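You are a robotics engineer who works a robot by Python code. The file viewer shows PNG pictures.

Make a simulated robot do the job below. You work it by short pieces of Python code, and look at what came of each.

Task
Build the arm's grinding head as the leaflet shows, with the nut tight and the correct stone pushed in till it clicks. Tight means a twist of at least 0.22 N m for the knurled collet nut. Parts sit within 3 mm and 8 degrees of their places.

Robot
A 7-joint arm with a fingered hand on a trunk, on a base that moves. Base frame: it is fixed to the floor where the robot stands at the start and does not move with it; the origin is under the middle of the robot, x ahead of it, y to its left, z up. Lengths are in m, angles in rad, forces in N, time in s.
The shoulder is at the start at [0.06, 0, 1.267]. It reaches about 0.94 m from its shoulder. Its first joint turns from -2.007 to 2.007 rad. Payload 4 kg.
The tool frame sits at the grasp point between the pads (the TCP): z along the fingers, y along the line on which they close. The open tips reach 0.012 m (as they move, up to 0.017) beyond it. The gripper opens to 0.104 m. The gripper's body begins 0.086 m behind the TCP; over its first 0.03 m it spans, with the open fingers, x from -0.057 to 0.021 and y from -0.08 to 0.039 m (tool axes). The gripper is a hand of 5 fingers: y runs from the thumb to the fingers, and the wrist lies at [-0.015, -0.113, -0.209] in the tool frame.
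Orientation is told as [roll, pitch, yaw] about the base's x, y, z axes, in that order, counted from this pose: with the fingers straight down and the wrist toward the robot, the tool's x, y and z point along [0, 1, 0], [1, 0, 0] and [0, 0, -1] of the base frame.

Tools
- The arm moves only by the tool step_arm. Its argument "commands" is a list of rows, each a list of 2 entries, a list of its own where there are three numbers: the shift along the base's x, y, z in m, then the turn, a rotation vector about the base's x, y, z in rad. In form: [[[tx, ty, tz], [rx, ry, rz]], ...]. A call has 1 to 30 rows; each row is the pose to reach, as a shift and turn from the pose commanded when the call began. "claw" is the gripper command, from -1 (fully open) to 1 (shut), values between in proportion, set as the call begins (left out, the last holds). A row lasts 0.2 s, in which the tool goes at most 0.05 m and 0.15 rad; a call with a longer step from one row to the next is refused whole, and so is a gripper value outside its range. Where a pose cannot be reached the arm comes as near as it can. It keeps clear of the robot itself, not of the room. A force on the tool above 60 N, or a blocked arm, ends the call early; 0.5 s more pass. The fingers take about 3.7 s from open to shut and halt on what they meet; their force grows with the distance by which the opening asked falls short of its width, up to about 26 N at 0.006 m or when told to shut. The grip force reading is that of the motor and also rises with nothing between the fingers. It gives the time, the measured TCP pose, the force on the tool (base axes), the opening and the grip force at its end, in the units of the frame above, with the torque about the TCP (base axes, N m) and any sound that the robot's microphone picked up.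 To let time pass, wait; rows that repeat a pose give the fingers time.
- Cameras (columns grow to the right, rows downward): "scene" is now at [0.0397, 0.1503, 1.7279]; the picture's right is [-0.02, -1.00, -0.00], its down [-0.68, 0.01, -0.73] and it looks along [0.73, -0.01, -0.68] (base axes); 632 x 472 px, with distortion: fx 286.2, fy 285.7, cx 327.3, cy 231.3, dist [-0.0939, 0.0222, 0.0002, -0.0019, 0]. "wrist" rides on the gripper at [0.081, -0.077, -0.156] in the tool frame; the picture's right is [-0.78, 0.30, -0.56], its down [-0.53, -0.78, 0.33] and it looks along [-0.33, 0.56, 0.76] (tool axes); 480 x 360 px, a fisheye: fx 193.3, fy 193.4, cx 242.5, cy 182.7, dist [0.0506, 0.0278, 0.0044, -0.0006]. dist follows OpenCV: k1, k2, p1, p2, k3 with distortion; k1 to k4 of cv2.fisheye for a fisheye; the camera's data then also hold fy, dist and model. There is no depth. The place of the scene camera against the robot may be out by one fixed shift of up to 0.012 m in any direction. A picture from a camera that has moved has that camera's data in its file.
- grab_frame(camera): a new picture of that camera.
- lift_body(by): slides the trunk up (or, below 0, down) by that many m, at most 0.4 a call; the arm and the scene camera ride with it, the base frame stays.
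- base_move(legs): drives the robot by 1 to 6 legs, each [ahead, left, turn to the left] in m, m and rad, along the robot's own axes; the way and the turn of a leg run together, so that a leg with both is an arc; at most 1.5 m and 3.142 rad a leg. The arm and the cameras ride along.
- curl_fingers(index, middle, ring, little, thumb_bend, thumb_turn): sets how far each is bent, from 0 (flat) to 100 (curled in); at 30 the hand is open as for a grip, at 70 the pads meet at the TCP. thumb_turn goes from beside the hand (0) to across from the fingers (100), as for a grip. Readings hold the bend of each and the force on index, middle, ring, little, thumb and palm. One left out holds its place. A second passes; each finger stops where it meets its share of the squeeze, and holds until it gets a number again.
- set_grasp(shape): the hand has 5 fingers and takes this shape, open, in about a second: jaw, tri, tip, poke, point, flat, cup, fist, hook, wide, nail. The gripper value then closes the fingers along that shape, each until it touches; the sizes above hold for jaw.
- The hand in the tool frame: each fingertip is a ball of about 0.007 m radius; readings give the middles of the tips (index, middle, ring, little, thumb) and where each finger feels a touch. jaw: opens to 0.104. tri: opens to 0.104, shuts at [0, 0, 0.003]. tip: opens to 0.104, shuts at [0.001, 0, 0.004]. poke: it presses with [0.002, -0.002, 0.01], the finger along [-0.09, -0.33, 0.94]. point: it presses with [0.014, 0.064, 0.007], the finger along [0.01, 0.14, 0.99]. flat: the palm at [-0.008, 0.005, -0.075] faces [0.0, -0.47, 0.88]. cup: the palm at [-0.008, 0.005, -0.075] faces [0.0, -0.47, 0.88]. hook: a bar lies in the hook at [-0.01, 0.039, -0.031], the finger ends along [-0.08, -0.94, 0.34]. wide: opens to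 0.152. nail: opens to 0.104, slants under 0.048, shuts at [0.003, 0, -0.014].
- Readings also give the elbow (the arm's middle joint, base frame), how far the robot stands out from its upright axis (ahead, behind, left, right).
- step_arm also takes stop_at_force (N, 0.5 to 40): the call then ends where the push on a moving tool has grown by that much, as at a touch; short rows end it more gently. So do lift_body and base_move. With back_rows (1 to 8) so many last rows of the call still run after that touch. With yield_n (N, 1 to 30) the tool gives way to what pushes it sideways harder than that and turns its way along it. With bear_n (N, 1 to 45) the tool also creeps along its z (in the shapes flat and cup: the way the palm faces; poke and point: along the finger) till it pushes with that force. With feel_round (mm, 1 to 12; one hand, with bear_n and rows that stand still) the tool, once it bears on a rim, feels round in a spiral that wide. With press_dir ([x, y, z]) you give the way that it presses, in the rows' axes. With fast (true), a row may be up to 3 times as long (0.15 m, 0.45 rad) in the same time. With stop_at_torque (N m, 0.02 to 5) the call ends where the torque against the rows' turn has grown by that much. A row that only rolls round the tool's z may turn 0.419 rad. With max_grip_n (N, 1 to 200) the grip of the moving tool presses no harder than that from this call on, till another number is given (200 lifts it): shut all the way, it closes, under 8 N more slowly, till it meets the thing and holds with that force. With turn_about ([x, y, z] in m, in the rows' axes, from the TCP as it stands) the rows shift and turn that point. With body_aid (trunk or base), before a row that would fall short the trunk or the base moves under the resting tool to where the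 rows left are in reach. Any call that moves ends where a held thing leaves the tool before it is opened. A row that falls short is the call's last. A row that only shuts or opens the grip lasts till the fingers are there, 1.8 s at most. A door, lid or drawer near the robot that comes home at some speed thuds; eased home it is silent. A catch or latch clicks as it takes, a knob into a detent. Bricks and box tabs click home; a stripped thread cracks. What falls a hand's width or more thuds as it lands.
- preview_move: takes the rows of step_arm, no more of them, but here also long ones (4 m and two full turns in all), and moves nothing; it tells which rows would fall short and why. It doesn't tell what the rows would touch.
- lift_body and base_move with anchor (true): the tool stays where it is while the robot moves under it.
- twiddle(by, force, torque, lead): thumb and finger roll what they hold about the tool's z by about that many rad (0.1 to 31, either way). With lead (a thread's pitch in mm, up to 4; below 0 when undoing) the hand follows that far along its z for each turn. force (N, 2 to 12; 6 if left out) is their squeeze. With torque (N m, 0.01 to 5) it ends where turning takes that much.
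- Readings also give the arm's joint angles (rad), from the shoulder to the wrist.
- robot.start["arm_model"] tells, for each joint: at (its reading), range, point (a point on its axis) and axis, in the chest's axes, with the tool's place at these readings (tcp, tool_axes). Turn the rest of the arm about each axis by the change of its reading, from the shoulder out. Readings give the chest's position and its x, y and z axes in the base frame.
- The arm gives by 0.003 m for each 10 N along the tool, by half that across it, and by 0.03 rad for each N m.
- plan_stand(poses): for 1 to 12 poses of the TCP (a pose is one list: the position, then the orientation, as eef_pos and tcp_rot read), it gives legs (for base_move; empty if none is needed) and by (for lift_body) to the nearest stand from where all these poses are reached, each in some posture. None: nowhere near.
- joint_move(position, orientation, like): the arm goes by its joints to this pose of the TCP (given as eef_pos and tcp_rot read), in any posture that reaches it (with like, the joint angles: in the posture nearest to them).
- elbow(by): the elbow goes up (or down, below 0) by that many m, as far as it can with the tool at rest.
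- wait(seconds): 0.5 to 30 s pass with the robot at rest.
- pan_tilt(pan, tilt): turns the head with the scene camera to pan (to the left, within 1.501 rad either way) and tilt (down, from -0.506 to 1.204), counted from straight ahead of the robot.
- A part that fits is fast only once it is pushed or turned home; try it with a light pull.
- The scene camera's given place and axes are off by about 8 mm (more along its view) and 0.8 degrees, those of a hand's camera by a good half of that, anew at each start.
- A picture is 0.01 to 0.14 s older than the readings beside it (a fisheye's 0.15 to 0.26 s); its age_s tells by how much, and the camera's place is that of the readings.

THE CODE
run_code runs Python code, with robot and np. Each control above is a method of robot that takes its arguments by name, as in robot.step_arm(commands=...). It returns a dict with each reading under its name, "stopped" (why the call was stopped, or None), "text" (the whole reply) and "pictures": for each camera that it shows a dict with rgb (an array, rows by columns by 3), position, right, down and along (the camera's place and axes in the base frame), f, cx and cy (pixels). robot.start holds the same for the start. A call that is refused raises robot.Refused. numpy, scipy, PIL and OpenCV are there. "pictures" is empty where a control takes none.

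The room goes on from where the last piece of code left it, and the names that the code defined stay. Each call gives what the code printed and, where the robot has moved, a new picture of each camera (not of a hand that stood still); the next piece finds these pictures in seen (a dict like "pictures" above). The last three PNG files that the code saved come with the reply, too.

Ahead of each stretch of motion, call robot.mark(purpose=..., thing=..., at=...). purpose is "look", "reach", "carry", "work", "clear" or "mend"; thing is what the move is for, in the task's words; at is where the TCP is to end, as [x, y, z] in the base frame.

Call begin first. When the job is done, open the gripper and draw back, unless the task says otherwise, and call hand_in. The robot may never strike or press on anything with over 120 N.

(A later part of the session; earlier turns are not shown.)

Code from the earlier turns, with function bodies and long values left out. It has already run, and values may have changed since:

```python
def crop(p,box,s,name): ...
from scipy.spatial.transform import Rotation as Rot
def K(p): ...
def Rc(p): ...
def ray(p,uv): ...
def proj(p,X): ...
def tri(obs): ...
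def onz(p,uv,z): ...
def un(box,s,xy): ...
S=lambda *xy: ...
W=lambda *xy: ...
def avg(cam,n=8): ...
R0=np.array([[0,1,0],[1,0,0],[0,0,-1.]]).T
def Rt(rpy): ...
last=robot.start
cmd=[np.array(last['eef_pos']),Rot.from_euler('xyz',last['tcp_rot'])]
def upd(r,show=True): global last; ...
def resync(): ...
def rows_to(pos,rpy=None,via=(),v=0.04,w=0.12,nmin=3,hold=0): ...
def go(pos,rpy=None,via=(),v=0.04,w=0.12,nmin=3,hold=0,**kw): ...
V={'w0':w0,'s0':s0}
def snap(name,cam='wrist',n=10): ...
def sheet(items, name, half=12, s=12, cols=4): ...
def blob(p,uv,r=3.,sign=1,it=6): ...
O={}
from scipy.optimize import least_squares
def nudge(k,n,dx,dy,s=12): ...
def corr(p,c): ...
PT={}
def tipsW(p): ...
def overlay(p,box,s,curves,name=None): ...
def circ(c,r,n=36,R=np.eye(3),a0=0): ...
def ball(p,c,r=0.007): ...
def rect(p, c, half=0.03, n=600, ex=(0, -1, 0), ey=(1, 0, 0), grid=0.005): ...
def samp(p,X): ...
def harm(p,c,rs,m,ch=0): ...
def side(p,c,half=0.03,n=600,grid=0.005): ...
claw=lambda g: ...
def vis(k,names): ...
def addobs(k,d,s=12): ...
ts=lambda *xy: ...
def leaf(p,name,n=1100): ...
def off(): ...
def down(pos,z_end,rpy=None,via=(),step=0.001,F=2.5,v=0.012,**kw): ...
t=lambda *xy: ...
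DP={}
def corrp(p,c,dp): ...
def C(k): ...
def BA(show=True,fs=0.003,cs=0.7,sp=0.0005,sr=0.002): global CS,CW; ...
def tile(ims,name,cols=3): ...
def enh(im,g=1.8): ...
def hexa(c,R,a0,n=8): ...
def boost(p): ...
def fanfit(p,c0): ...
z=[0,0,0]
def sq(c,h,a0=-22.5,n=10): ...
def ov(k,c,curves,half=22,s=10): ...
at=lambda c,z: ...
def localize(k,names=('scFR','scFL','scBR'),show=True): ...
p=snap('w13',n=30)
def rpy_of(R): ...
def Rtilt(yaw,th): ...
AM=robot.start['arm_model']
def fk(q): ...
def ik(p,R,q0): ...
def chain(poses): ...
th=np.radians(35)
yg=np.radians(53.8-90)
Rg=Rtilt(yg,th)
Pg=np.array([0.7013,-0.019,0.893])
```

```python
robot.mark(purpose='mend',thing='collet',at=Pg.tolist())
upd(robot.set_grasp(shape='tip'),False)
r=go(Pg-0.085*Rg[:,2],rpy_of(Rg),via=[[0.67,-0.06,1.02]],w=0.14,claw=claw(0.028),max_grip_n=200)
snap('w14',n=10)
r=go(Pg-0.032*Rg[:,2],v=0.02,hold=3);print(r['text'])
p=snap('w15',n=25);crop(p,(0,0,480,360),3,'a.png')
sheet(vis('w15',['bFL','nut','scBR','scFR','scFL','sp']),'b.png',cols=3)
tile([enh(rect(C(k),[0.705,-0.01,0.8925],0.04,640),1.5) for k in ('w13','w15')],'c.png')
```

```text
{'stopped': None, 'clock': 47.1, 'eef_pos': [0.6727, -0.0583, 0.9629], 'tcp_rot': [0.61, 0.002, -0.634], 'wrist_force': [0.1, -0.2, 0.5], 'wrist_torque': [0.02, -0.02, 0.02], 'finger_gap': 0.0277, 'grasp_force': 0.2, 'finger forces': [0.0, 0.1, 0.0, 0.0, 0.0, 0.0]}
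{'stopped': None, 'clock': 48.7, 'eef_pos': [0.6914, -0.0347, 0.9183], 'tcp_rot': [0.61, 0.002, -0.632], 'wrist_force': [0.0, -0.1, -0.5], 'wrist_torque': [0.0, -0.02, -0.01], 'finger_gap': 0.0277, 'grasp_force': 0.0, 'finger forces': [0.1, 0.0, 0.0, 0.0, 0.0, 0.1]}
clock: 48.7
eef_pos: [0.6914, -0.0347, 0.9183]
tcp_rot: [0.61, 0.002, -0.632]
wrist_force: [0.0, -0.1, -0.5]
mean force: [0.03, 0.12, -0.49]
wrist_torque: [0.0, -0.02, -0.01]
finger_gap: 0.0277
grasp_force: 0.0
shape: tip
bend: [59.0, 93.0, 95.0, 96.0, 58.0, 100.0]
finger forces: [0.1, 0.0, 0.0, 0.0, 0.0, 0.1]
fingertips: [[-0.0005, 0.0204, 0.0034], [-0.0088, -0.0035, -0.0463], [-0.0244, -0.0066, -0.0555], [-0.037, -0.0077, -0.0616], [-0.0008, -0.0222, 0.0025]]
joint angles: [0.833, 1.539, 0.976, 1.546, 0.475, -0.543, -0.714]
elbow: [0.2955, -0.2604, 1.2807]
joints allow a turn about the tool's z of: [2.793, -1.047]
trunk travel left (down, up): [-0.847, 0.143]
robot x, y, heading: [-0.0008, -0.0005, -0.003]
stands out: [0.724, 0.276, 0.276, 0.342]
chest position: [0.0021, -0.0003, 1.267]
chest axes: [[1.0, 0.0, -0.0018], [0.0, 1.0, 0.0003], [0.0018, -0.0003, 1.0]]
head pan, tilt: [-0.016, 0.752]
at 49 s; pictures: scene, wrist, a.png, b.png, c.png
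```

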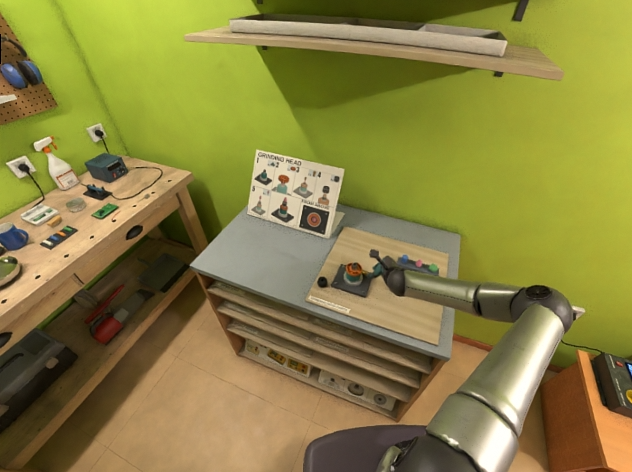

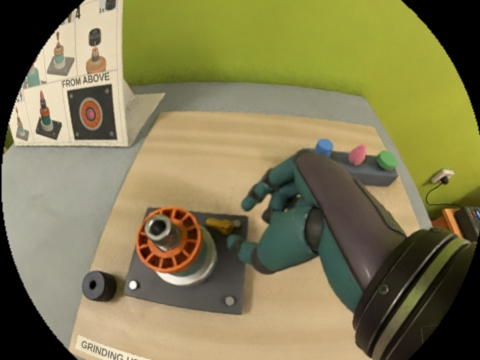

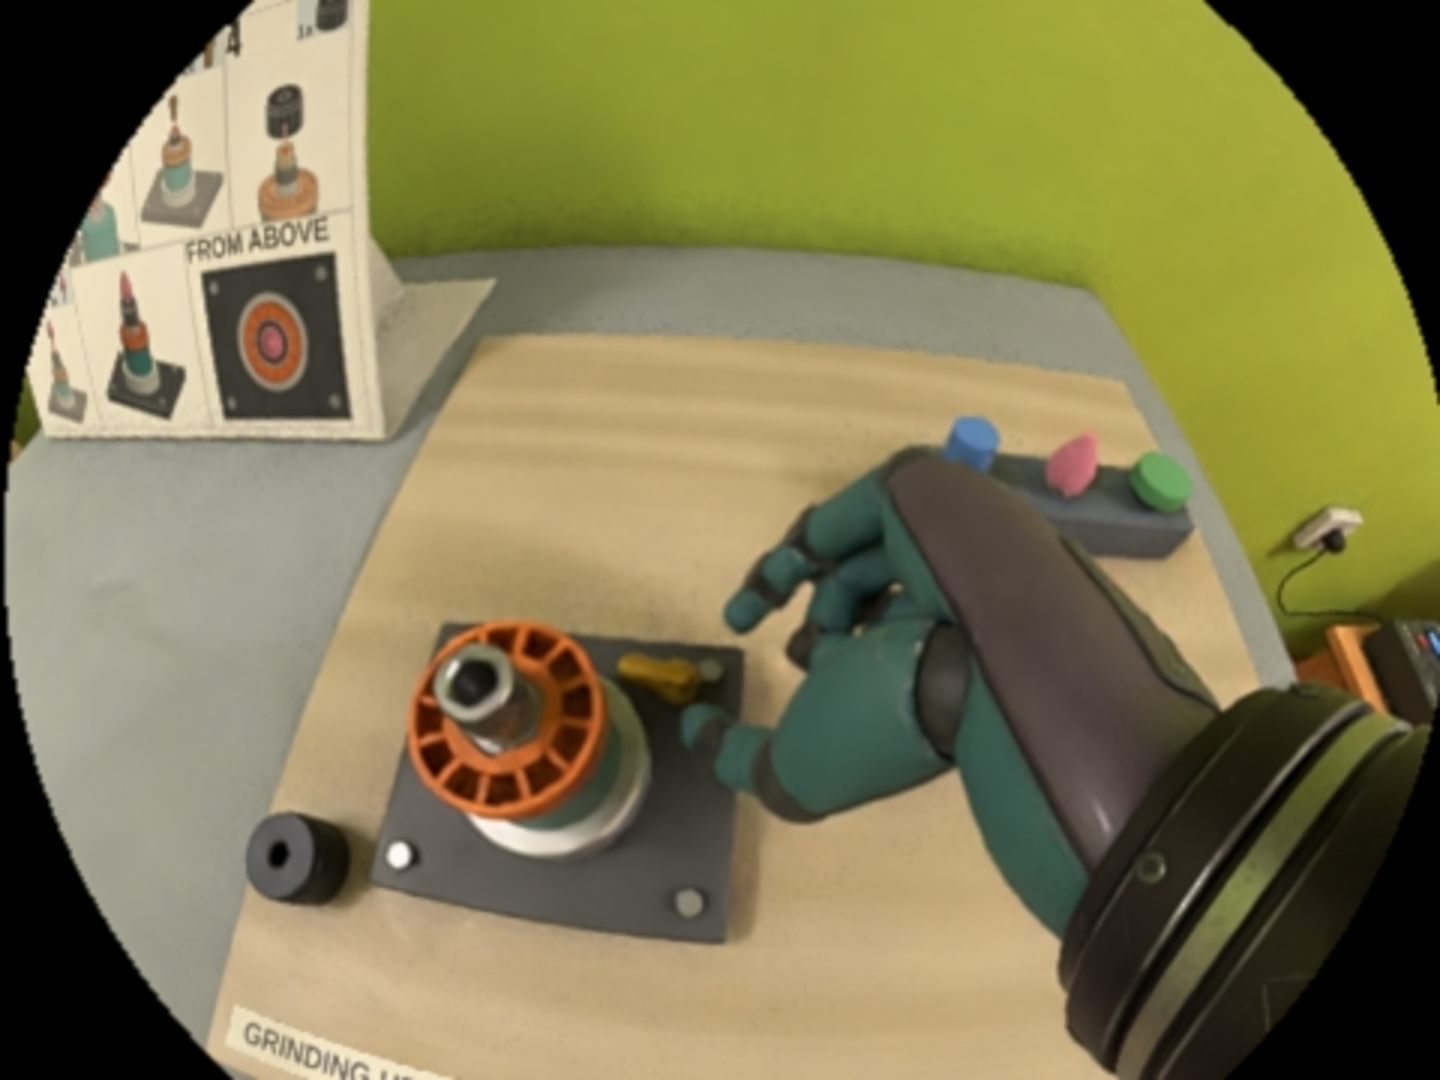

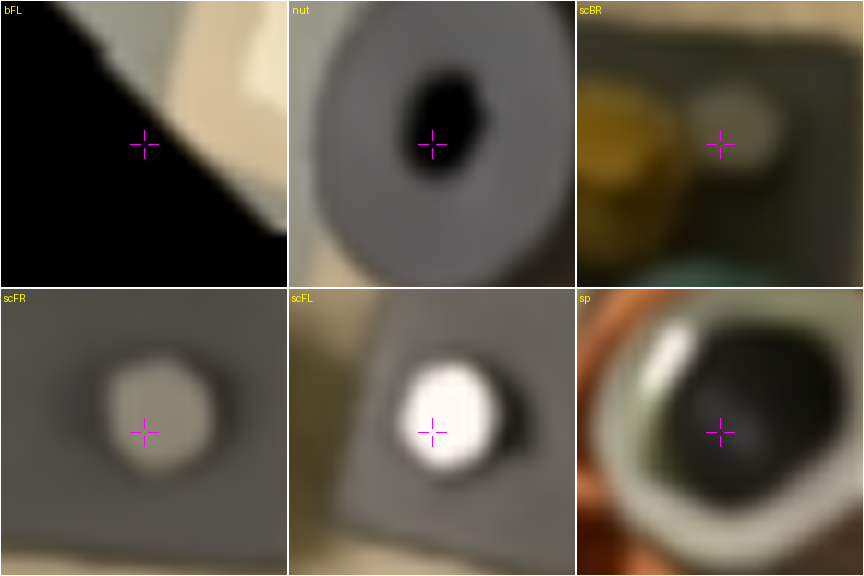

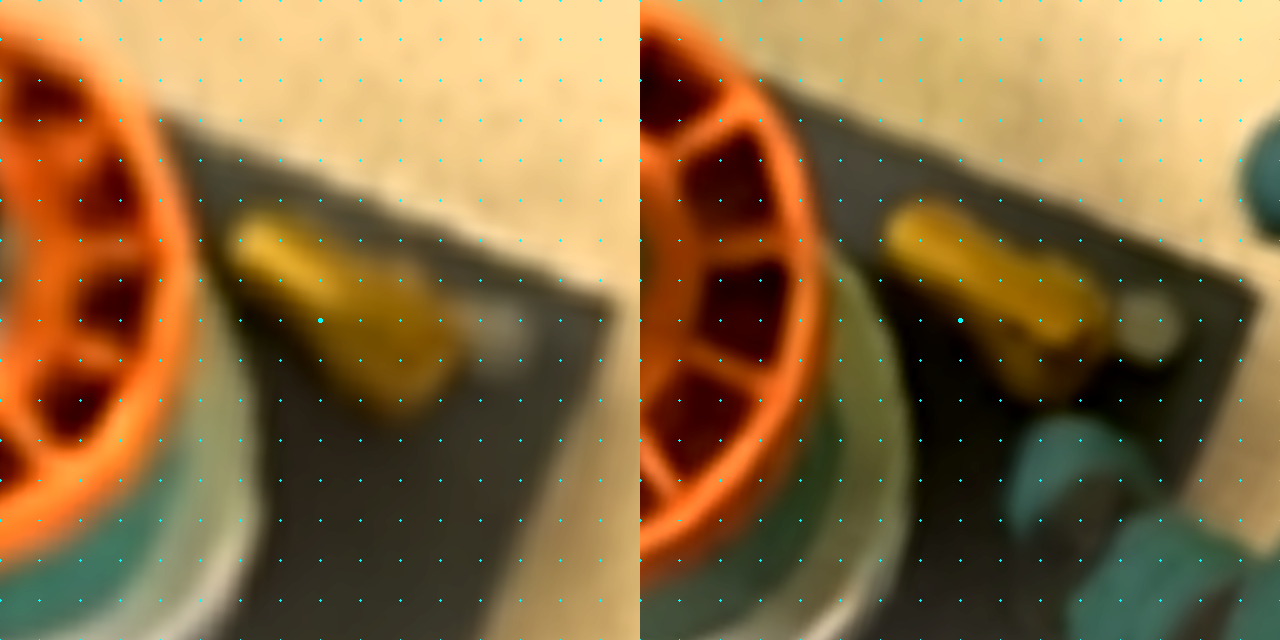

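```python
addobs('w15',{'nut':(11,-19),'scBR':(15,-14),'scFR':(15,-16),'scFL':(17,-17),'sp':(20,-20)})
for n,rr in (('scFR',7),('scFL',7)): O['w15'][n]=blob(V['w15'],O['w15'][n],rr)
t=lambda *xy:un((0,0),3,xy)
O['w15']['bBL']=t(484,336);O['w15']['bBR']=t(1124,381)
addobs('w13',{'nut':(3,1),'sp':(1,1)})
BA(sp=0.0007)
def collet_curves(p,H,a,prof=((0,0.006),(0.003,0.008),(0.009,0.008),(0.014,0.0055),(0.022,0.0055),(0.028,0.005))):
    a=np.array(a)/np.linalg.norm(a);d=H-p['position'];n=np.cross(a,d);n/=np.linalg.norm(n);pr=np.array(prof)
    s=np.arange(0,pr[-1,0]+1e-6,0.001);rr=np.interp(s,pr[:,0],pr[:,1])[:,None];ax=H+s[:,None]*a;B=np.c_[n,np.cross(a,n),a]
    return [ax+rr*n,ax-rr*n,circ(H,pr[0,1],20,B),circ(ax[-1],pr[-1,1],20,B)]
av=np.array([np.cos(np.radians(53.8)),np.sin(np.radians(53.8)),0]);yv=np.array([av[1],-av[0],0])
tile([enh(rect(C(k),[0.7013,-0.019,0.8925],0.03,450,ex=-av,ey=yv),1.6) for k in ('w13','w15')]+[enh(rect(C(k),[0.7013,-0.019,0.902],0.03,450,ex=-av,ey=yv),1.6) for k in ('w13','w15')],'a.png',2)
leaf(C('w15'),'c.png',1400)
```

```text
cost 40.127440040306276 141
CW [-0.0002 -0.0036  0.0052 -0.0075 -0.0058 -0.0033 -0.0013 -0.53   -0.5127] 
  sd [0.0006 0.0006 0.0011 0.0029 0.0027 0.0018 0.0021 0.5443 0.5986]
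CS [ 0.0034  0.0006 -0.0001  0.0014  0.0116 -0.005  -0.0004 -0.2511 -0.0326]
w1 [ 0.8 -0.4  0.5 -1.1 -0.3  0.3]
w0 [-0.5  0.1  0.2  1.4  0.1  2.1]
w2 [ 0.   0.1 -0.6  0.2  0.7 -1.7]
w3 [ 0.2  0.8 -0.6  0.2 -1.  -1.2]
w5 [ 0.  -0.8 -0.3 -1.3  0.1  0.8]
w6 [ 0.  -0.8  0.2  0.4  0.1 -1.7]
w7 [-0.   0.2  0.9 -0.1 -0.1  0.1]
w9 [ 0.   0.3 -0.  -0.1  0.1  0.6]
w13 [-0.4  0.3 -0.4 -0.1  0.4  0.4]
w15 [-0.1  0.2  0.1  0.4  0.4  0.6]
bBL [0.9941 0.0416 0.8702] [2.  1.2 0.7] {'w1': (0.1, 0.5), 'w0': (-0.9, -0.1), 's0': (0.5, -0.7), 'w2': (0.1, -0.8), 'w3': (0.1, -1.0), 'w15': (0.5, -0.3)}
bBR [ 0.8172 -0.3816  0.8702] [1.6 1.7 0.7] {'w0': (-0.0, 0.3), 's0': (-0.0, 0.0), 'w15': (-0.1, -0.0)}
bFL [0.6071 0.2042 0.8702] [0.8 1.  0.7] {'w0': (0.0, 0.1), 's0': (-0.4, -0.4), 'w2': (-0.1, 0.4), 'w3': (-0.0, -0.0), 'w5': (-0.1, 0.2), 'w6': (0.1, -0.0), 'w7': (0.2, -0.2), 'w9': (-0.2, 0.3)}
bFR [ 0.4304 -0.2204  0.8702] [0.8 0.7 0.7] {'w1': (0.1, -0.2), 'w0': (-0.5, 0.1), 's0': (-0.3, -0.4), 'w2': (-0.2, 0.3), 'w3': (0.1, -0.0)}
blue [ 0.7538 -0.1703  0.9281] [1.2 0.7 1.3] {'w1': (0.0, 0.1), 'w0': (0.0, -0.0), 's0': (-0.1, -0.0), 'w5': (0.0, -0.0)}
col [ 0.6611 -0.132   0.8991] [0.8 0.5 1.4] {'w1': (-0.1, -0.0), 'w5': (-0.1, 0.0), 'w9': (0.1, 0.0)}
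fan [ 0.5847 -0.1925  0.8806] [0.8 0.6 1.3] {'w1': (0.2, -0.0), 'w0': (0.1, 0.1), 's0': (0.2, -0.3), 'w2': (-0.1, -0.2), 'w3': (-0.1, -0.0)}
green [ 0.7115 -0.2725  0.9145] [1.3 0.9 1.5] {'w1': (0.1, -0.1), 'w0': (0.0, -0.0), 's0': (0.0, 0.3)}
nut [0.674  0.1415 0.8951] [0.7 0.8 1. ] {'w1': (-0.0, -0.0), 'w0': (-0.1, -0.0), 'w2': (0.1, 0.1), 'w3': (0.3, 0.1), 'w5': (0.0, 0.0), 'w6': (0.1, -0.0), 'w7': (-0.0, -0.1), 'w9': (-0.1, -0.0), 'w13': (-0.1, -0.1), 'w15': (0.1, 0.2)}
scBR [ 0.7045 -0.0334  0.8884] [0.6 0.5 1. ] {'w1': (0.0, 0.1), 'w0': (0.2, -0.0), 'w2': (-0.1, -0.1), 'w3': (-0.0, -0.1), 'w6': (-0.2, -0.0), 'w7': (0.2, 0.1), 'w9': (-0.2, 0.0), 'w15': (-0.1, -0.0)}
scFL [0.6671 0.0952 0.8883] [0.6 0.6 1. ] {'w1': (0.1, 0.0), 'w0': (-0.1, -0.2), 's0': (-0.1, 0.1), 'w2': (-0.2, -0.2), 'w5': (-0.2, 0.1), 'w6': (0.3, 0.0), 'w7': (-0.1, 0.2), 'w9': (0.2, -0.1), 'w13': (-0.0, 0.2), 'w15': (-0.1, 0.0)}
scFR [ 0.6272 -0.001   0.8884] [0.5 0.5 1. ] {'w1': (-0.1, -0.1), 'w0': (0.0, 0.2), 's0': (0.2, 0.1), 'w2': (0.1, 0.1), 'w3': (-0.1, 0.0), 'w5': (0.2, 0.0), 'w6': (-0.2, 0.1), 'w7': (-0.0, -0.1), 'w9': (0.1, -0.1), 'w13': (0.0, -0.1), 'w15': (-0.0, 0.1)}
sp [0.6856 0.031  0.968 ] [0.6 0.5 0.9] {'w1': (-0.1, -0.1), 'w0': (0.0, -0.1), 's0': (-0.1, 0.1), 'w2': (0.4, 0.3), 'w5': (0.0, -0.0), 'w7': (0.0, -0.0), 'w9': (-0.1, 0.1), 'w13': (-0.0, -0.0), 'w15': (0.1, -0.1)}
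at 49 s; pictures: a.png, c.png
```

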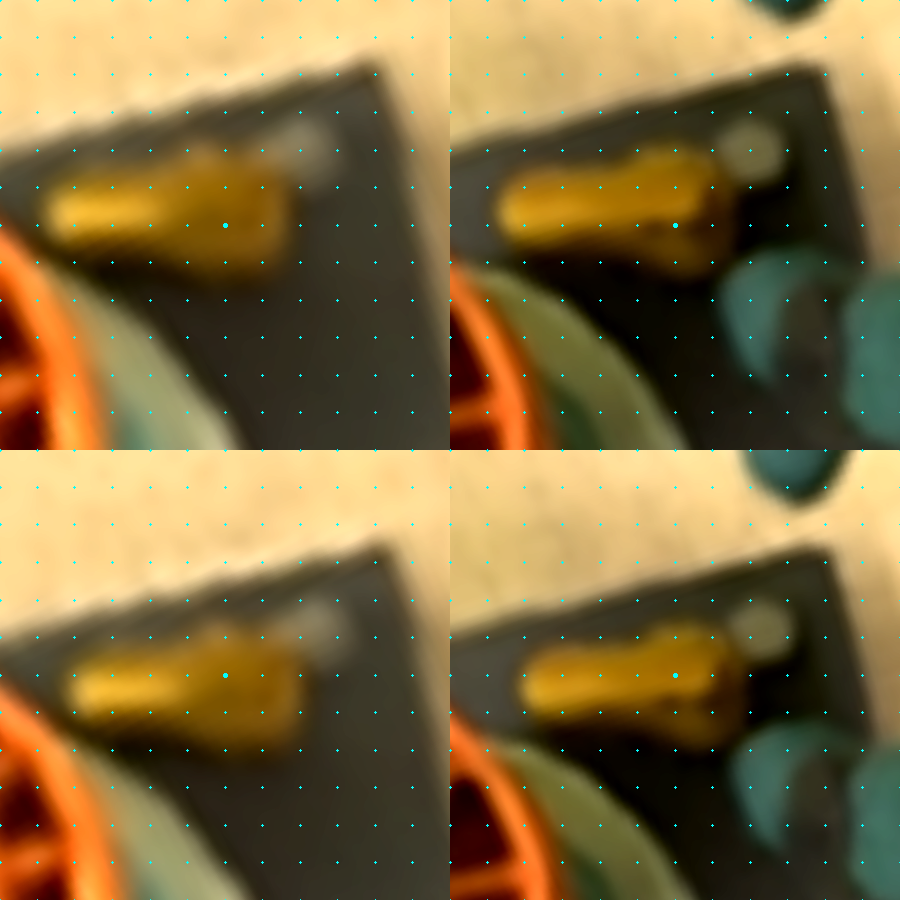

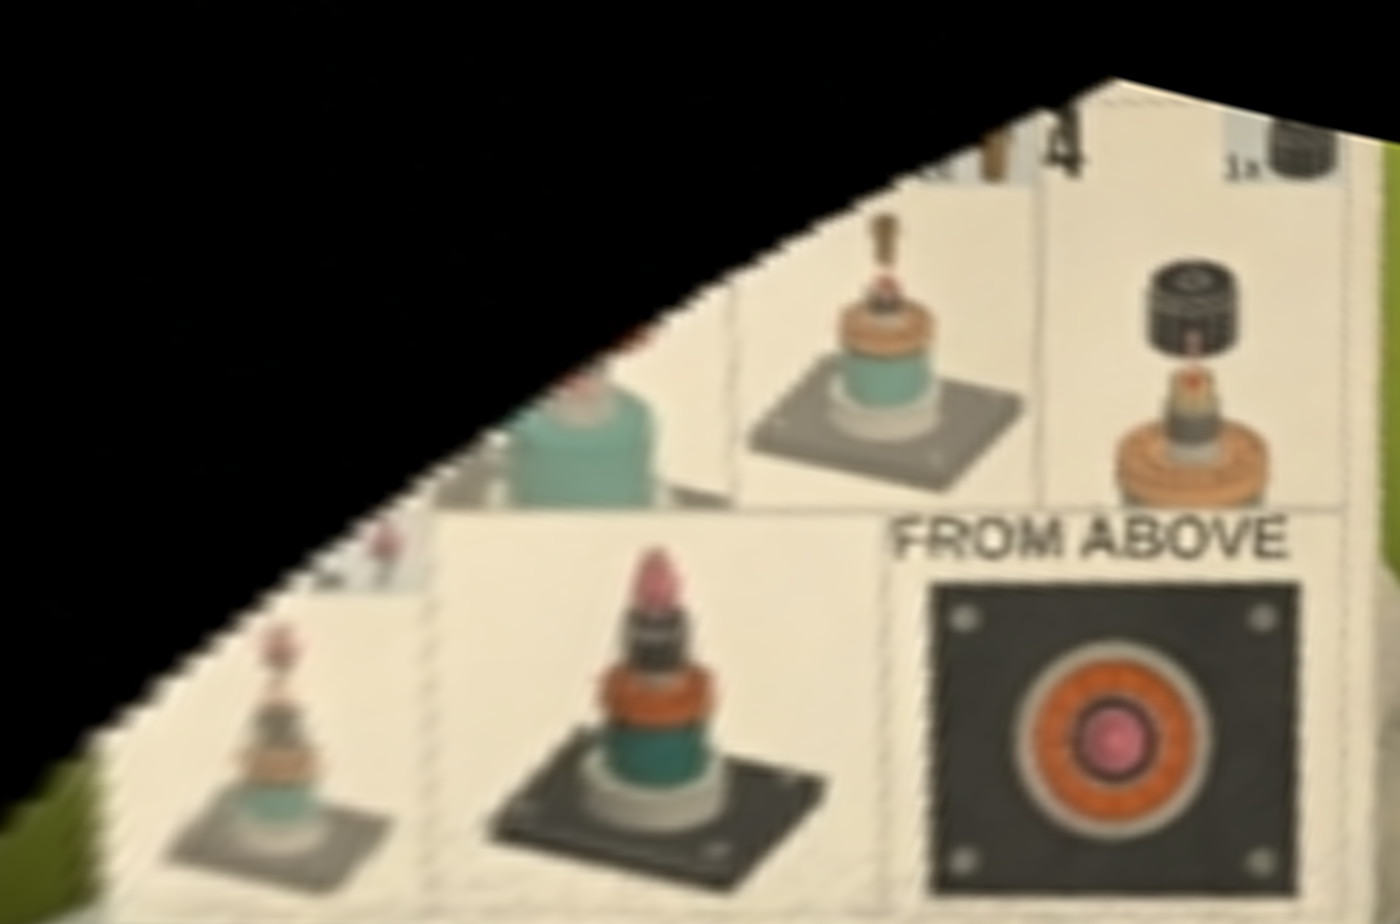

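```python
def camtool():
    ks=[k for k in V if V[k]['model']=='fisheye' and k not in('w4','w11','w12')]
    T=np.array([(V[k]['position']-V[k]['tcp'])@Rt(V[k]['rpy']) for k in ks]);Rr=Rot.from_matrix([Rt(V[k]['rpy']).T@Rc(V[k]) for k in ks]).mean().as_matrix()
    return T.mean(0),Rr,T.std(0)
TC,RC,sdT=camtool();print(TC,sdT)
def tcp_true(k):
    p=corrp(V[k],np.zeros(9),DP.get(k));R=Rc(p)@RC.T;return p['position']-R@TC,R
pt,Rtt=tcp_true('w15');print(pt,rpy_of(Rtt),cmd[0],last['eef_pos'])
o=(pt*2+np.array(last['eef_pos']))/3-cmd[0]
Pc=np.array([0.7013,-0.019,0.8935])+0.0014*yv-0.0008*av
yg=np.radians(51.5-90);Rg=Rtilt(yg,th)
tg=Pc-Rg@[-0.0003,-0.0022,0.003]-o
rows=rows_to(tg-0.008*Rg[:,2],rpy_of(Rg),v=0.008)
for i in range(1,9): rows.append([(np.array(rows[-1][0])+0.001*Rg[:,2]).tolist(),rows[-1][1]])
rows+=[rows[-1]]*2
r=upd(robot.step_arm(commands=rows,claw=claw(0.022),stop_at_force=2.5));print(r['text'])
if r['stopped']: resync()
else: cmd[0]=tg;cmd[1]=Rot.from_matrix(Rg@R0.T)
p=snap('w16',n=25);localize('w16',('scFR','scFL'))
pt,Rtt=tcp_true('w16');print('pinch point in tool',(Pc-pt)@Rtt,(Pc-p['tcp'])@Rtt)
ov('w16',Pc,[[Pc]]+[ball(C('w16'),pt+Rtt@b) for b in p['tips'][[0,4]]],45,10).save('a.png')
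```

```text
[ 0.08   -0.078  -0.1562] [0.0007 0.0012 0.0008]
[ 0.6933 -0.0354  0.9198] [ 0.611   0.0004 -0.6312] [ 0.6905 -0.0338  0.9192] [0.6914, -0.0347, 0.9183]
{'stopped': "stopped in row 14: the force on the tool changed by as much as was asked; the commanded pose now lies on the row's line, as far along as the tool got", 'clock': 52.1, 'eef_pos': [0.7, -0.0219, 0.8964], 'tcp_rot': [0.609, 0.006, -0.668], 'wrist_force': [0.8, -0.9, 0.4], 'wrist_torque': [-0.01, 0.0, -0.01], 'finger_gap': 0.022, 'grasp_force': 0.1, 'finger forces': [0.1, 0.1, 0.0, 0.1, 0.6, 0.1]}
clock: 52.1
eef_pos: [0.7, -0.0219, 0.8964]
tcp_rot: [0.609, 0.006, -0.668]
wrist_force: [0.8, -0.9, 0.4]
mean force: [0.45, -1.11, 0.95]
wrist_torque: [-0.01, 0.0, -0.01]
finger_gap: 0.022
grasp_force: 0.1
shape: tip
bend: [61.0, 93.0, 95.0, 96.0, 61.0, 100.0]
finger forces: [0.1, 0.1, 0.0, 0.1, 0.6, 0.1]
fingertips: [[-0.0006, 0.0183, 0.0037], [-0.0088, -0.0035, -0.0463], [-0.0244, -0.0066, -0.0555], [-0.0363, -0.0084, -0.0607], [0.0009, -0.0191, 0.0029]]
touch: [-, -, -, -, [0.003, -0.0248, 0.008]]
joint angles: [0.785, 1.621, 0.991, 1.484, 0.445, -0.59, -0.7]
elbow: [0.3073, -0.2452, 1.2559]
joints allow a turn about the tool's z of: [2.443, -0.873]
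trunk travel left (down, up): [-0.851, 0.139]
robot x, y, heading: [-0.0008, -0.0005, -0.003]
stands out: [0.731, 0.276, 0.276, 0.33]
chest position: [0.0032, -0.0007, 1.271]
chest axes: [[1.0, 0.0, -0.0019], [0.0, 1.0, 0.0003], [0.0019, -0.0003, 1.0]]
head pan, tilt: [-0.016, 0.752]
stopped in row 14: the force on the tool changed by as much as was asked; the commanded pose now lies on the row's line, as far along as the tool got
w16 dp [ 0.8 -0.5  0.1  0.2 -0.   1.3] res [ 0.05 -0.17 -0.05  0.09]
pinch point in tool [-0.001  -0.0022  0.0038] [0.0003 0.0007 0.0037]
at 52 s; pictures: scene, wrist, a.png
```

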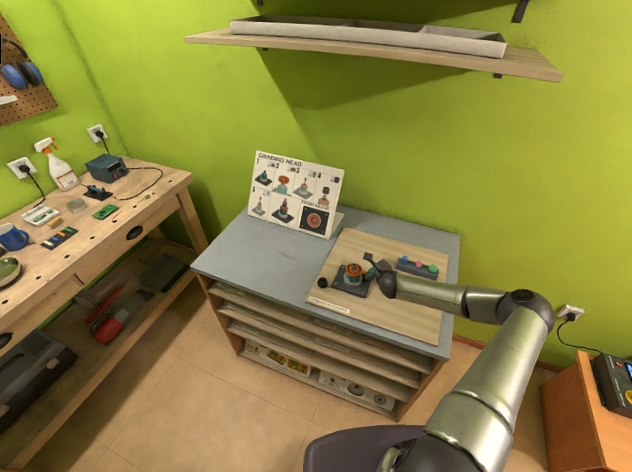

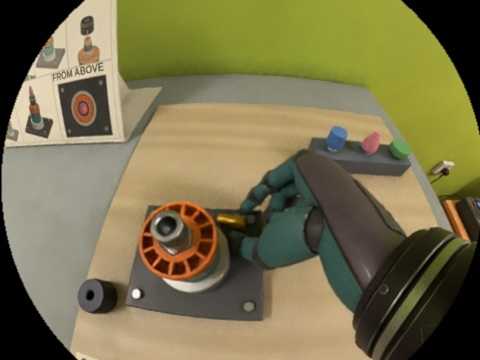

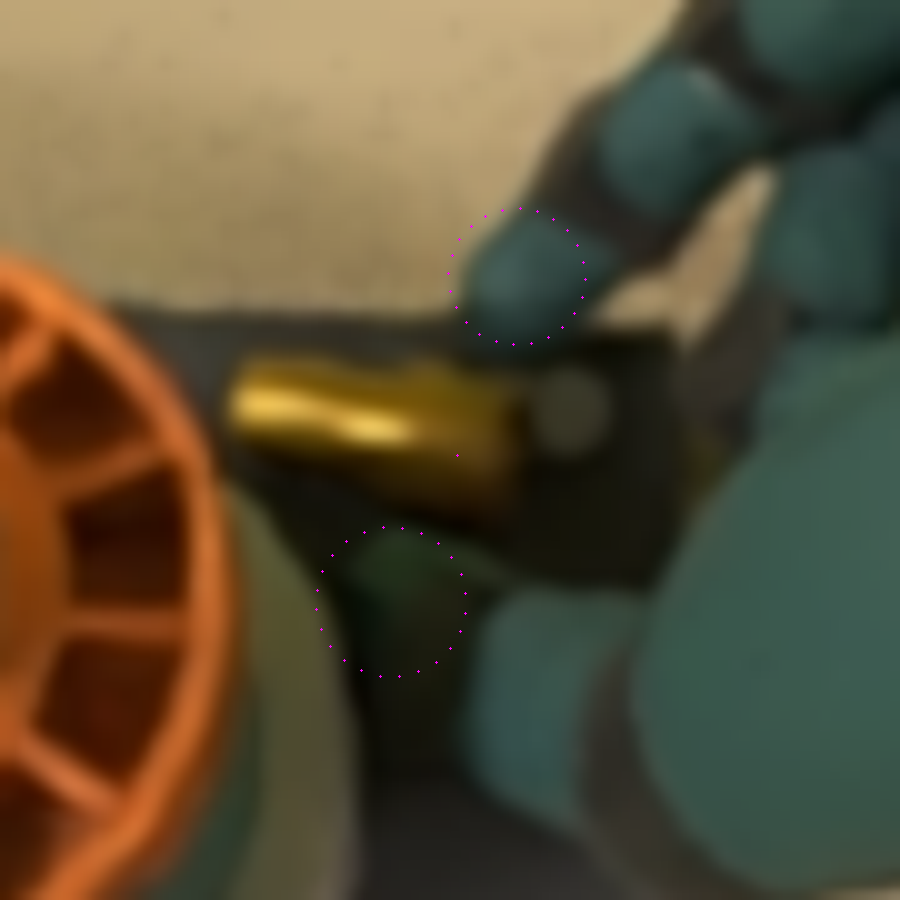

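```python
d=(np.array([0,0,-0.0008])-0.0003*av).tolist()
r=upd(robot.step_arm(commands=[[d,z]]*8,claw=1,max_grip_n=6));print(r['text']);cmd[0]=cmd[0]+d
p=snap('w17',n=25);localize('w17',('scFR','scFL'))
pt,Rtt=tcp_true('w17');print('pinch point in tool',(Pc-pt)@Rtt,(Pc-p['tcp'])@Rtt)
enh(ov('w17',Pc,[[Pc]],45,10),2).save('a.png')
```

```text
{'stopped': None, 'clock': 54.4, 'eef_pos': [0.6999, -0.022, 0.8959], 'tcp_rot': [0.609, 0.006, -0.668], 'wrist_force': [-0.3, -0.1, 1.2], 'wrist_torque': [0.03, 0.04, 0.03], 'finger_gap': 0.0131, 'grasp_force': 3.4, 'finger forces': [2.8, 0.1, 0.1, 0.0, 3.4, 0.1]}
clock: 54.4
eef_pos: [0.6999, -0.022, 0.8959]
tcp_rot: [0.609, 0.006, -0.668]
wrist_force: [-0.3, -0.1, 1.2]
mean force: [0.11, 0.42, 0.84]
wrist_torque: [0.03, 0.04, 0.03]
finger_gap: 0.0131
grasp_force: 3.4
shape: tip
bend: [65.0, 97.0, 99.0, 100.0, 64.0, 100.0]
finger forces: [2.8, 0.1, 0.1, 0.0, 3.4, 0.1]
fingertips: [[0.0011, 0.0117, 0.0044], [-0.0084, -0.0026, -0.0541], [-0.0238, -0.0075, -0.0602], [-0.0362, -0.0068, -0.0674], [0.0005, -0.0148, 0.0036]]
touch: [[0.0007, 0.0066, 0.0037], -, -, -, [-0.0011, -0.0099, 0.0047]]
joint angles: [0.785, 1.621, 0.991, 1.482, 0.443, -0.59, -0.7]
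elbow: [0.307, -0.2429, 1.2528]
joints allow a turn about the tool's z of: [2.443, -0.873]
trunk travel left (down, up): [-0.851, 0.139]
robot x, y, heading: [-0.0008, -0.0005, -0.003]
stands out: [0.727, 0.276, 0.276, 0.33]
chest position: [0.0031, -0.0005, 1.271]
chest axes: [[1.0, 0.0, -0.0018], [0.0, 1.0, 0.0002], [0.0018, -0.0002, 1.0]]
head pan, tilt: [-0.016, 0.752]
w17 dp [ 0.8 -0.7 -0.  -0.1 -0.1  0.3] res [ 0.03 -0.09  0.   -0.01]
pinch point in tool [-0.0004 -0.0024  0.0035] [0.0007 0.0007 0.0034]
at 54 s; pictures: scene, wrist, a.png
```

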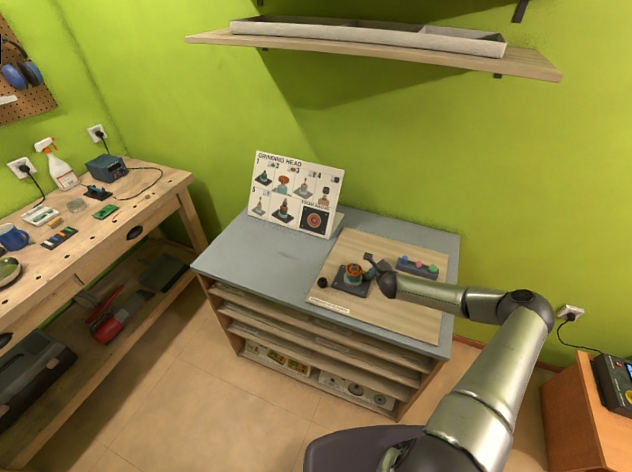

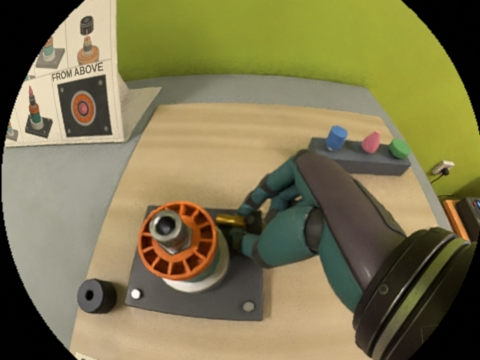

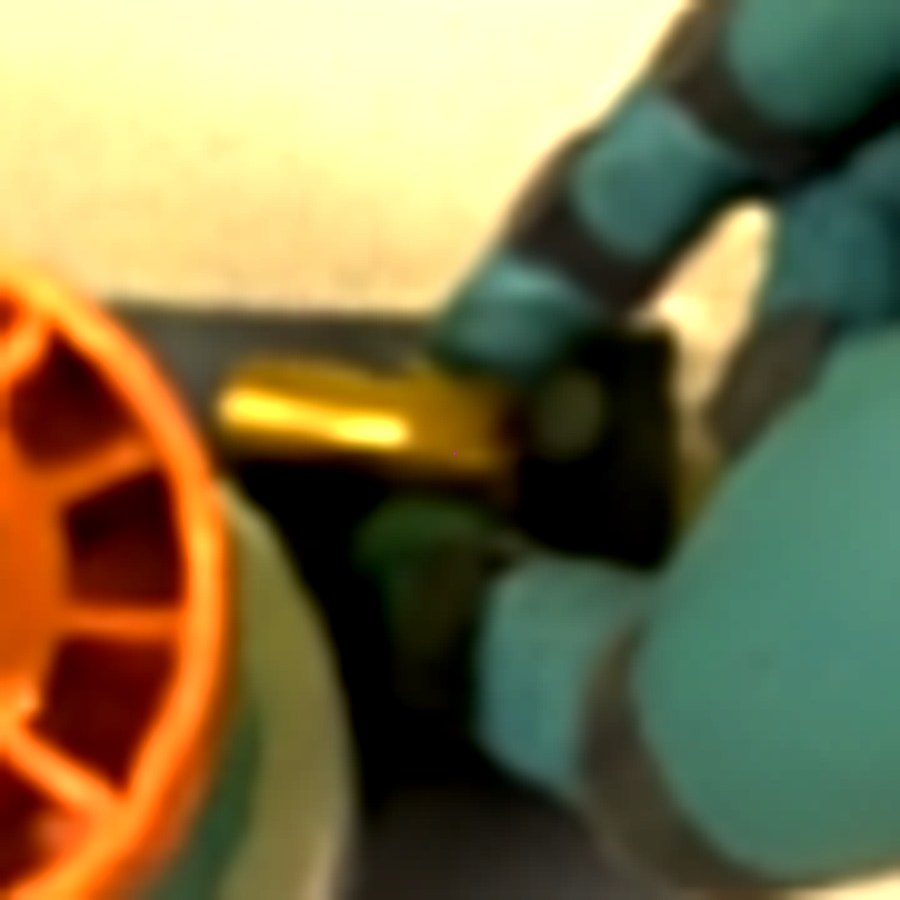

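```python
dirv=-Rg[:,2]
rows=[[z,z]]*2+[[(dirv*h).tolist(),z] for h in (0.001,0.003,0.006,0.01,0.014,0.017,0.018,0.018)]
r=upd(robot.step_arm(commands=rows));print(r['text']);cmd[0]=cmd[0]+rows[-1][0]
p=snap('w18',n=25);localize('w18',('scFR','scFL'))
tile([enh(overlay(V[k],(200,190,270,260),9,[]),2) for k in ('w17','w18')],'a.png')
```

```text
{'stopped': None, 'clock': 56.8, 'eef_pos': [0.6957, -0.029, 0.9095], 'tcp_rot': [0.609, 0.006, -0.668], 'wrist_force': [-0.1, 0.8, -0.4], 'wrist_torque': [-0.01, -0.01, 0.02], 'finger_gap': 0.0131, 'grasp_force': 3.5, 'finger forces': [2.7, 0.0, 0.1, 0.0, 2.7, 0.0]}
clock: 56.8
eef_pos: [0.6957, -0.029, 0.9095]
tcp_rot: [0.609, 0.006, -0.668]
wrist_force: [-0.1, 0.8, -0.4]
wrist_torque: [-0.01, -0.01, 0.02]
finger_gap: 0.0131
grasp_force: 3.5
shape: tip
bend: [65.0, 97.0, 99.0, 100.0, 64.0, 100.0]
finger forces: [2.7, 0.0, 0.1, 0.0, 2.7, 0.0]
fingertips: [[0.0011, 0.0117, 0.0044], [-0.0082, -0.0023, -0.0536], [-0.0238, -0.0075, -0.0602], [-0.0362, -0.0068, -0.0674], [0.0005, -0.0148, 0.0036]]
touch: [[0.0009, 0.0066, 0.0034], -, -, -, [0.0007, -0.0092, 0.0031]]
joint angles: [0.812, 1.583, 0.988, 1.524, 0.463, -0.588, -0.7]
elbow: [0.3044, -0.2514, 1.2656]
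joints allow a turn about the tool's z of: [2.793, -0.873]
trunk travel left (down, up): [-0.851, 0.139]
robot x, y, heading: [-0.0008, -0.0005, -0.003]
stands out: [0.722, 0.276, 0.276, 0.336]
chest position: [0.0032, -0.0006, 1.271]
chest axes: [[1.0, 0.0, -0.0019], [0.0, 1.0, 0.0002], [0.0019, -0.0002, 1.0]]
head pan, tilt: [-0.016, 0.752]
w18 dp [ 1.4 -0.1  0.2  0.2 -0.3  0.1] res [-0.01 -0.18 -0.05  0.04]
at 57 s; pictures: scene, wrist, a.png
```

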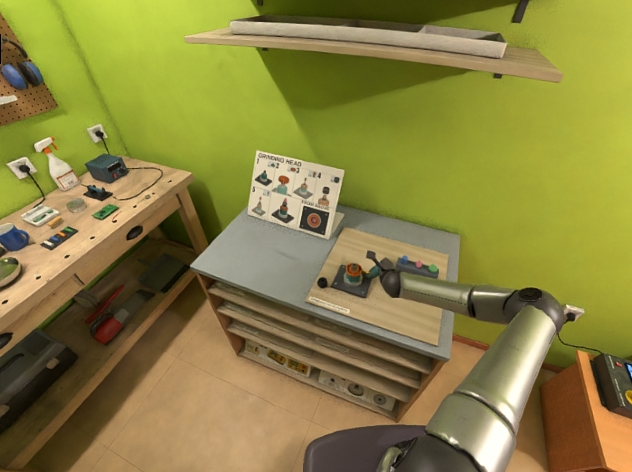

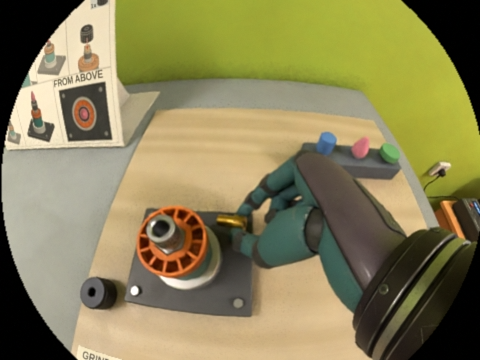

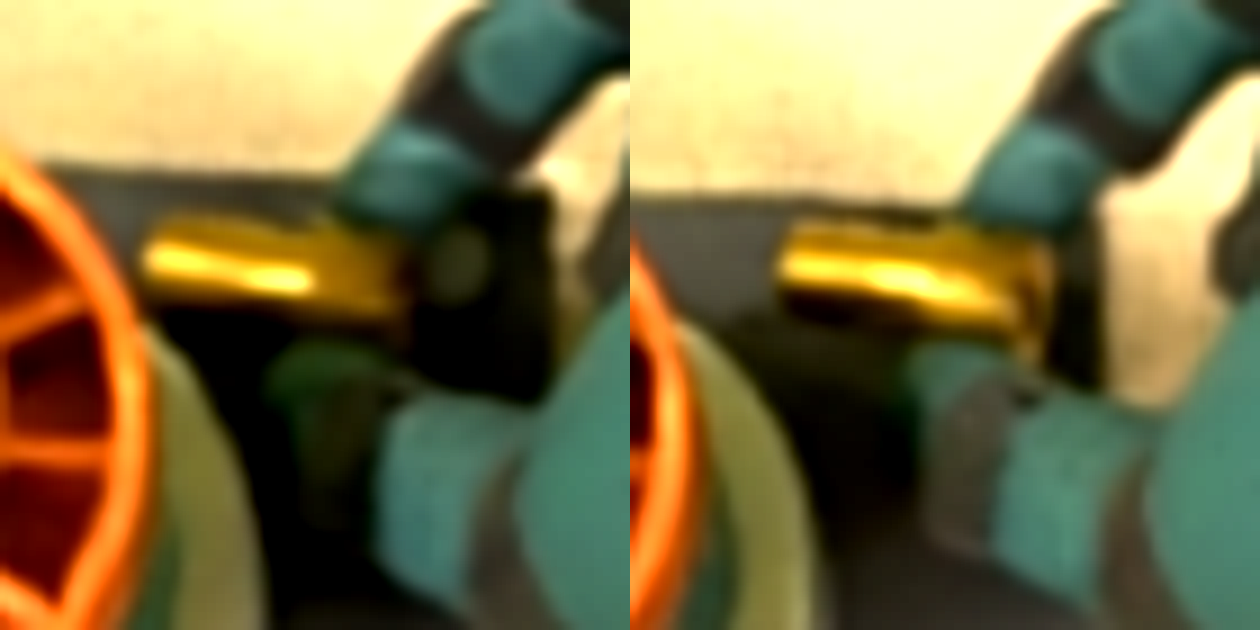

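```python
phi=np.radians(42);yp=yg+np.radians(95);Rp=Rtilt(yp,phi-np.pi/2)
pin=np.array([0.0005,-0.0015,0.0035])
tg=PT['sp']+[0,0,0.034]-Rp@pin
via=[Pg-0.09*Rg[:,2],[0.675,-0.03,1.025]]
print(robot.preview_move(commands=rows_to(tg,rpy_of(Rp),via,w=0.14,hold=3))['text'])
robot.mark(purpose='mend',thing='collet',at=(tg-[0,0,0.026]).tolist())
r=go(tg,rpy_of(Rp),via,w=0.14,hold=3,max_grip_n=11);print(r['text'])
p=snap('w19',n=25);crop(p,(0,0,480,360),3,'b.png')
tile([enh(overlay(V[k],(190,190,270,260),8,[]),1.6) for k in ('w18','w19')],'a.png')
sheet(vis('w19',['bBR','bBL','nut','scBR','scFR','scFL','sp','blue']),'c.png',cols=4)
```

```text
every row is in reach
fingertips at the last pose, as now bent (base frame): [[0.694, 0.042, 1.002], [0.655, 0.05, 1.046], [0.657, 0.044, 1.064], [0.66, 0.042, 1.077], [0.679, 0.02, 1.003]]
{'stopped': None, 'clock': 62.1, 'eef_pos': [0.6843, 0.0345, 1.0045], 'tcp_rot': [-0.835, -0.002, 0.99], 'wrist_force': [0.1, 0.3, -0.6], 'wrist_torque': [0.03, 0.01, 0.0], 'finger_gap': 0.0116, 'grasp_force': 4.4, 'finger forces': [4.7, 0.0, 0.0, 0.0, 4.7, 0.0]}
clock: 62.1
eef_pos: [0.6843, 0.0345, 1.0045]
tcp_rot: [-0.835, -0.002, 0.99]
wrist_force: [0.1, 0.3, -0.6]
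mean force: [-0.13, 0.0, -0.27]
wrist_torque: [0.03, 0.01, 0.0]
finger_gap: 0.0116
grasp_force: 4.4
shape: tip
bend: [65.0, 99.0, 100.0, 100.0, 65.0, 100.0]
finger forces: [4.7, 0.0, 0.0, 0.0, 4.7, 0.0]
fingertips: [[0.0011, 0.0117, 0.0044], [-0.0079, -0.002, -0.058], [-0.0247, -0.0053, -0.0645], [-0.037, -0.0056, -0.0685], [0.0012, -0.0139, 0.0024]]
touch: [[0.0015, 0.0065, 0.0036], -, -, -, [0.0005, -0.0075, 0.0034]]
joint angles: [0.353, 1.045, 0.513, 1.731, 0.014, -0.517, -1.602]
elbow: [0.3444, -0.1052, 1.4478]
joints allow a turn about the tool's z of: [4.712, -3.491]
trunk travel left (down, up): [-0.851, 0.139]
robot x, y, heading: [-0.0008, -0.0005, -0.003]
stands out: [0.704, 0.276, 0.276, 0.276]
chest position: [0.0016, -0.0004, 1.2702]
chest axes: [[1.0, 0.0, -0.0019], [0.0, 1.0, -0.0004], [0.0019, 0.0004, 1.0]]
head pan, tilt: [-0.016, 0.752]
at 62 s; pictures: scene, wrist, b.png, a.png, c.png
```

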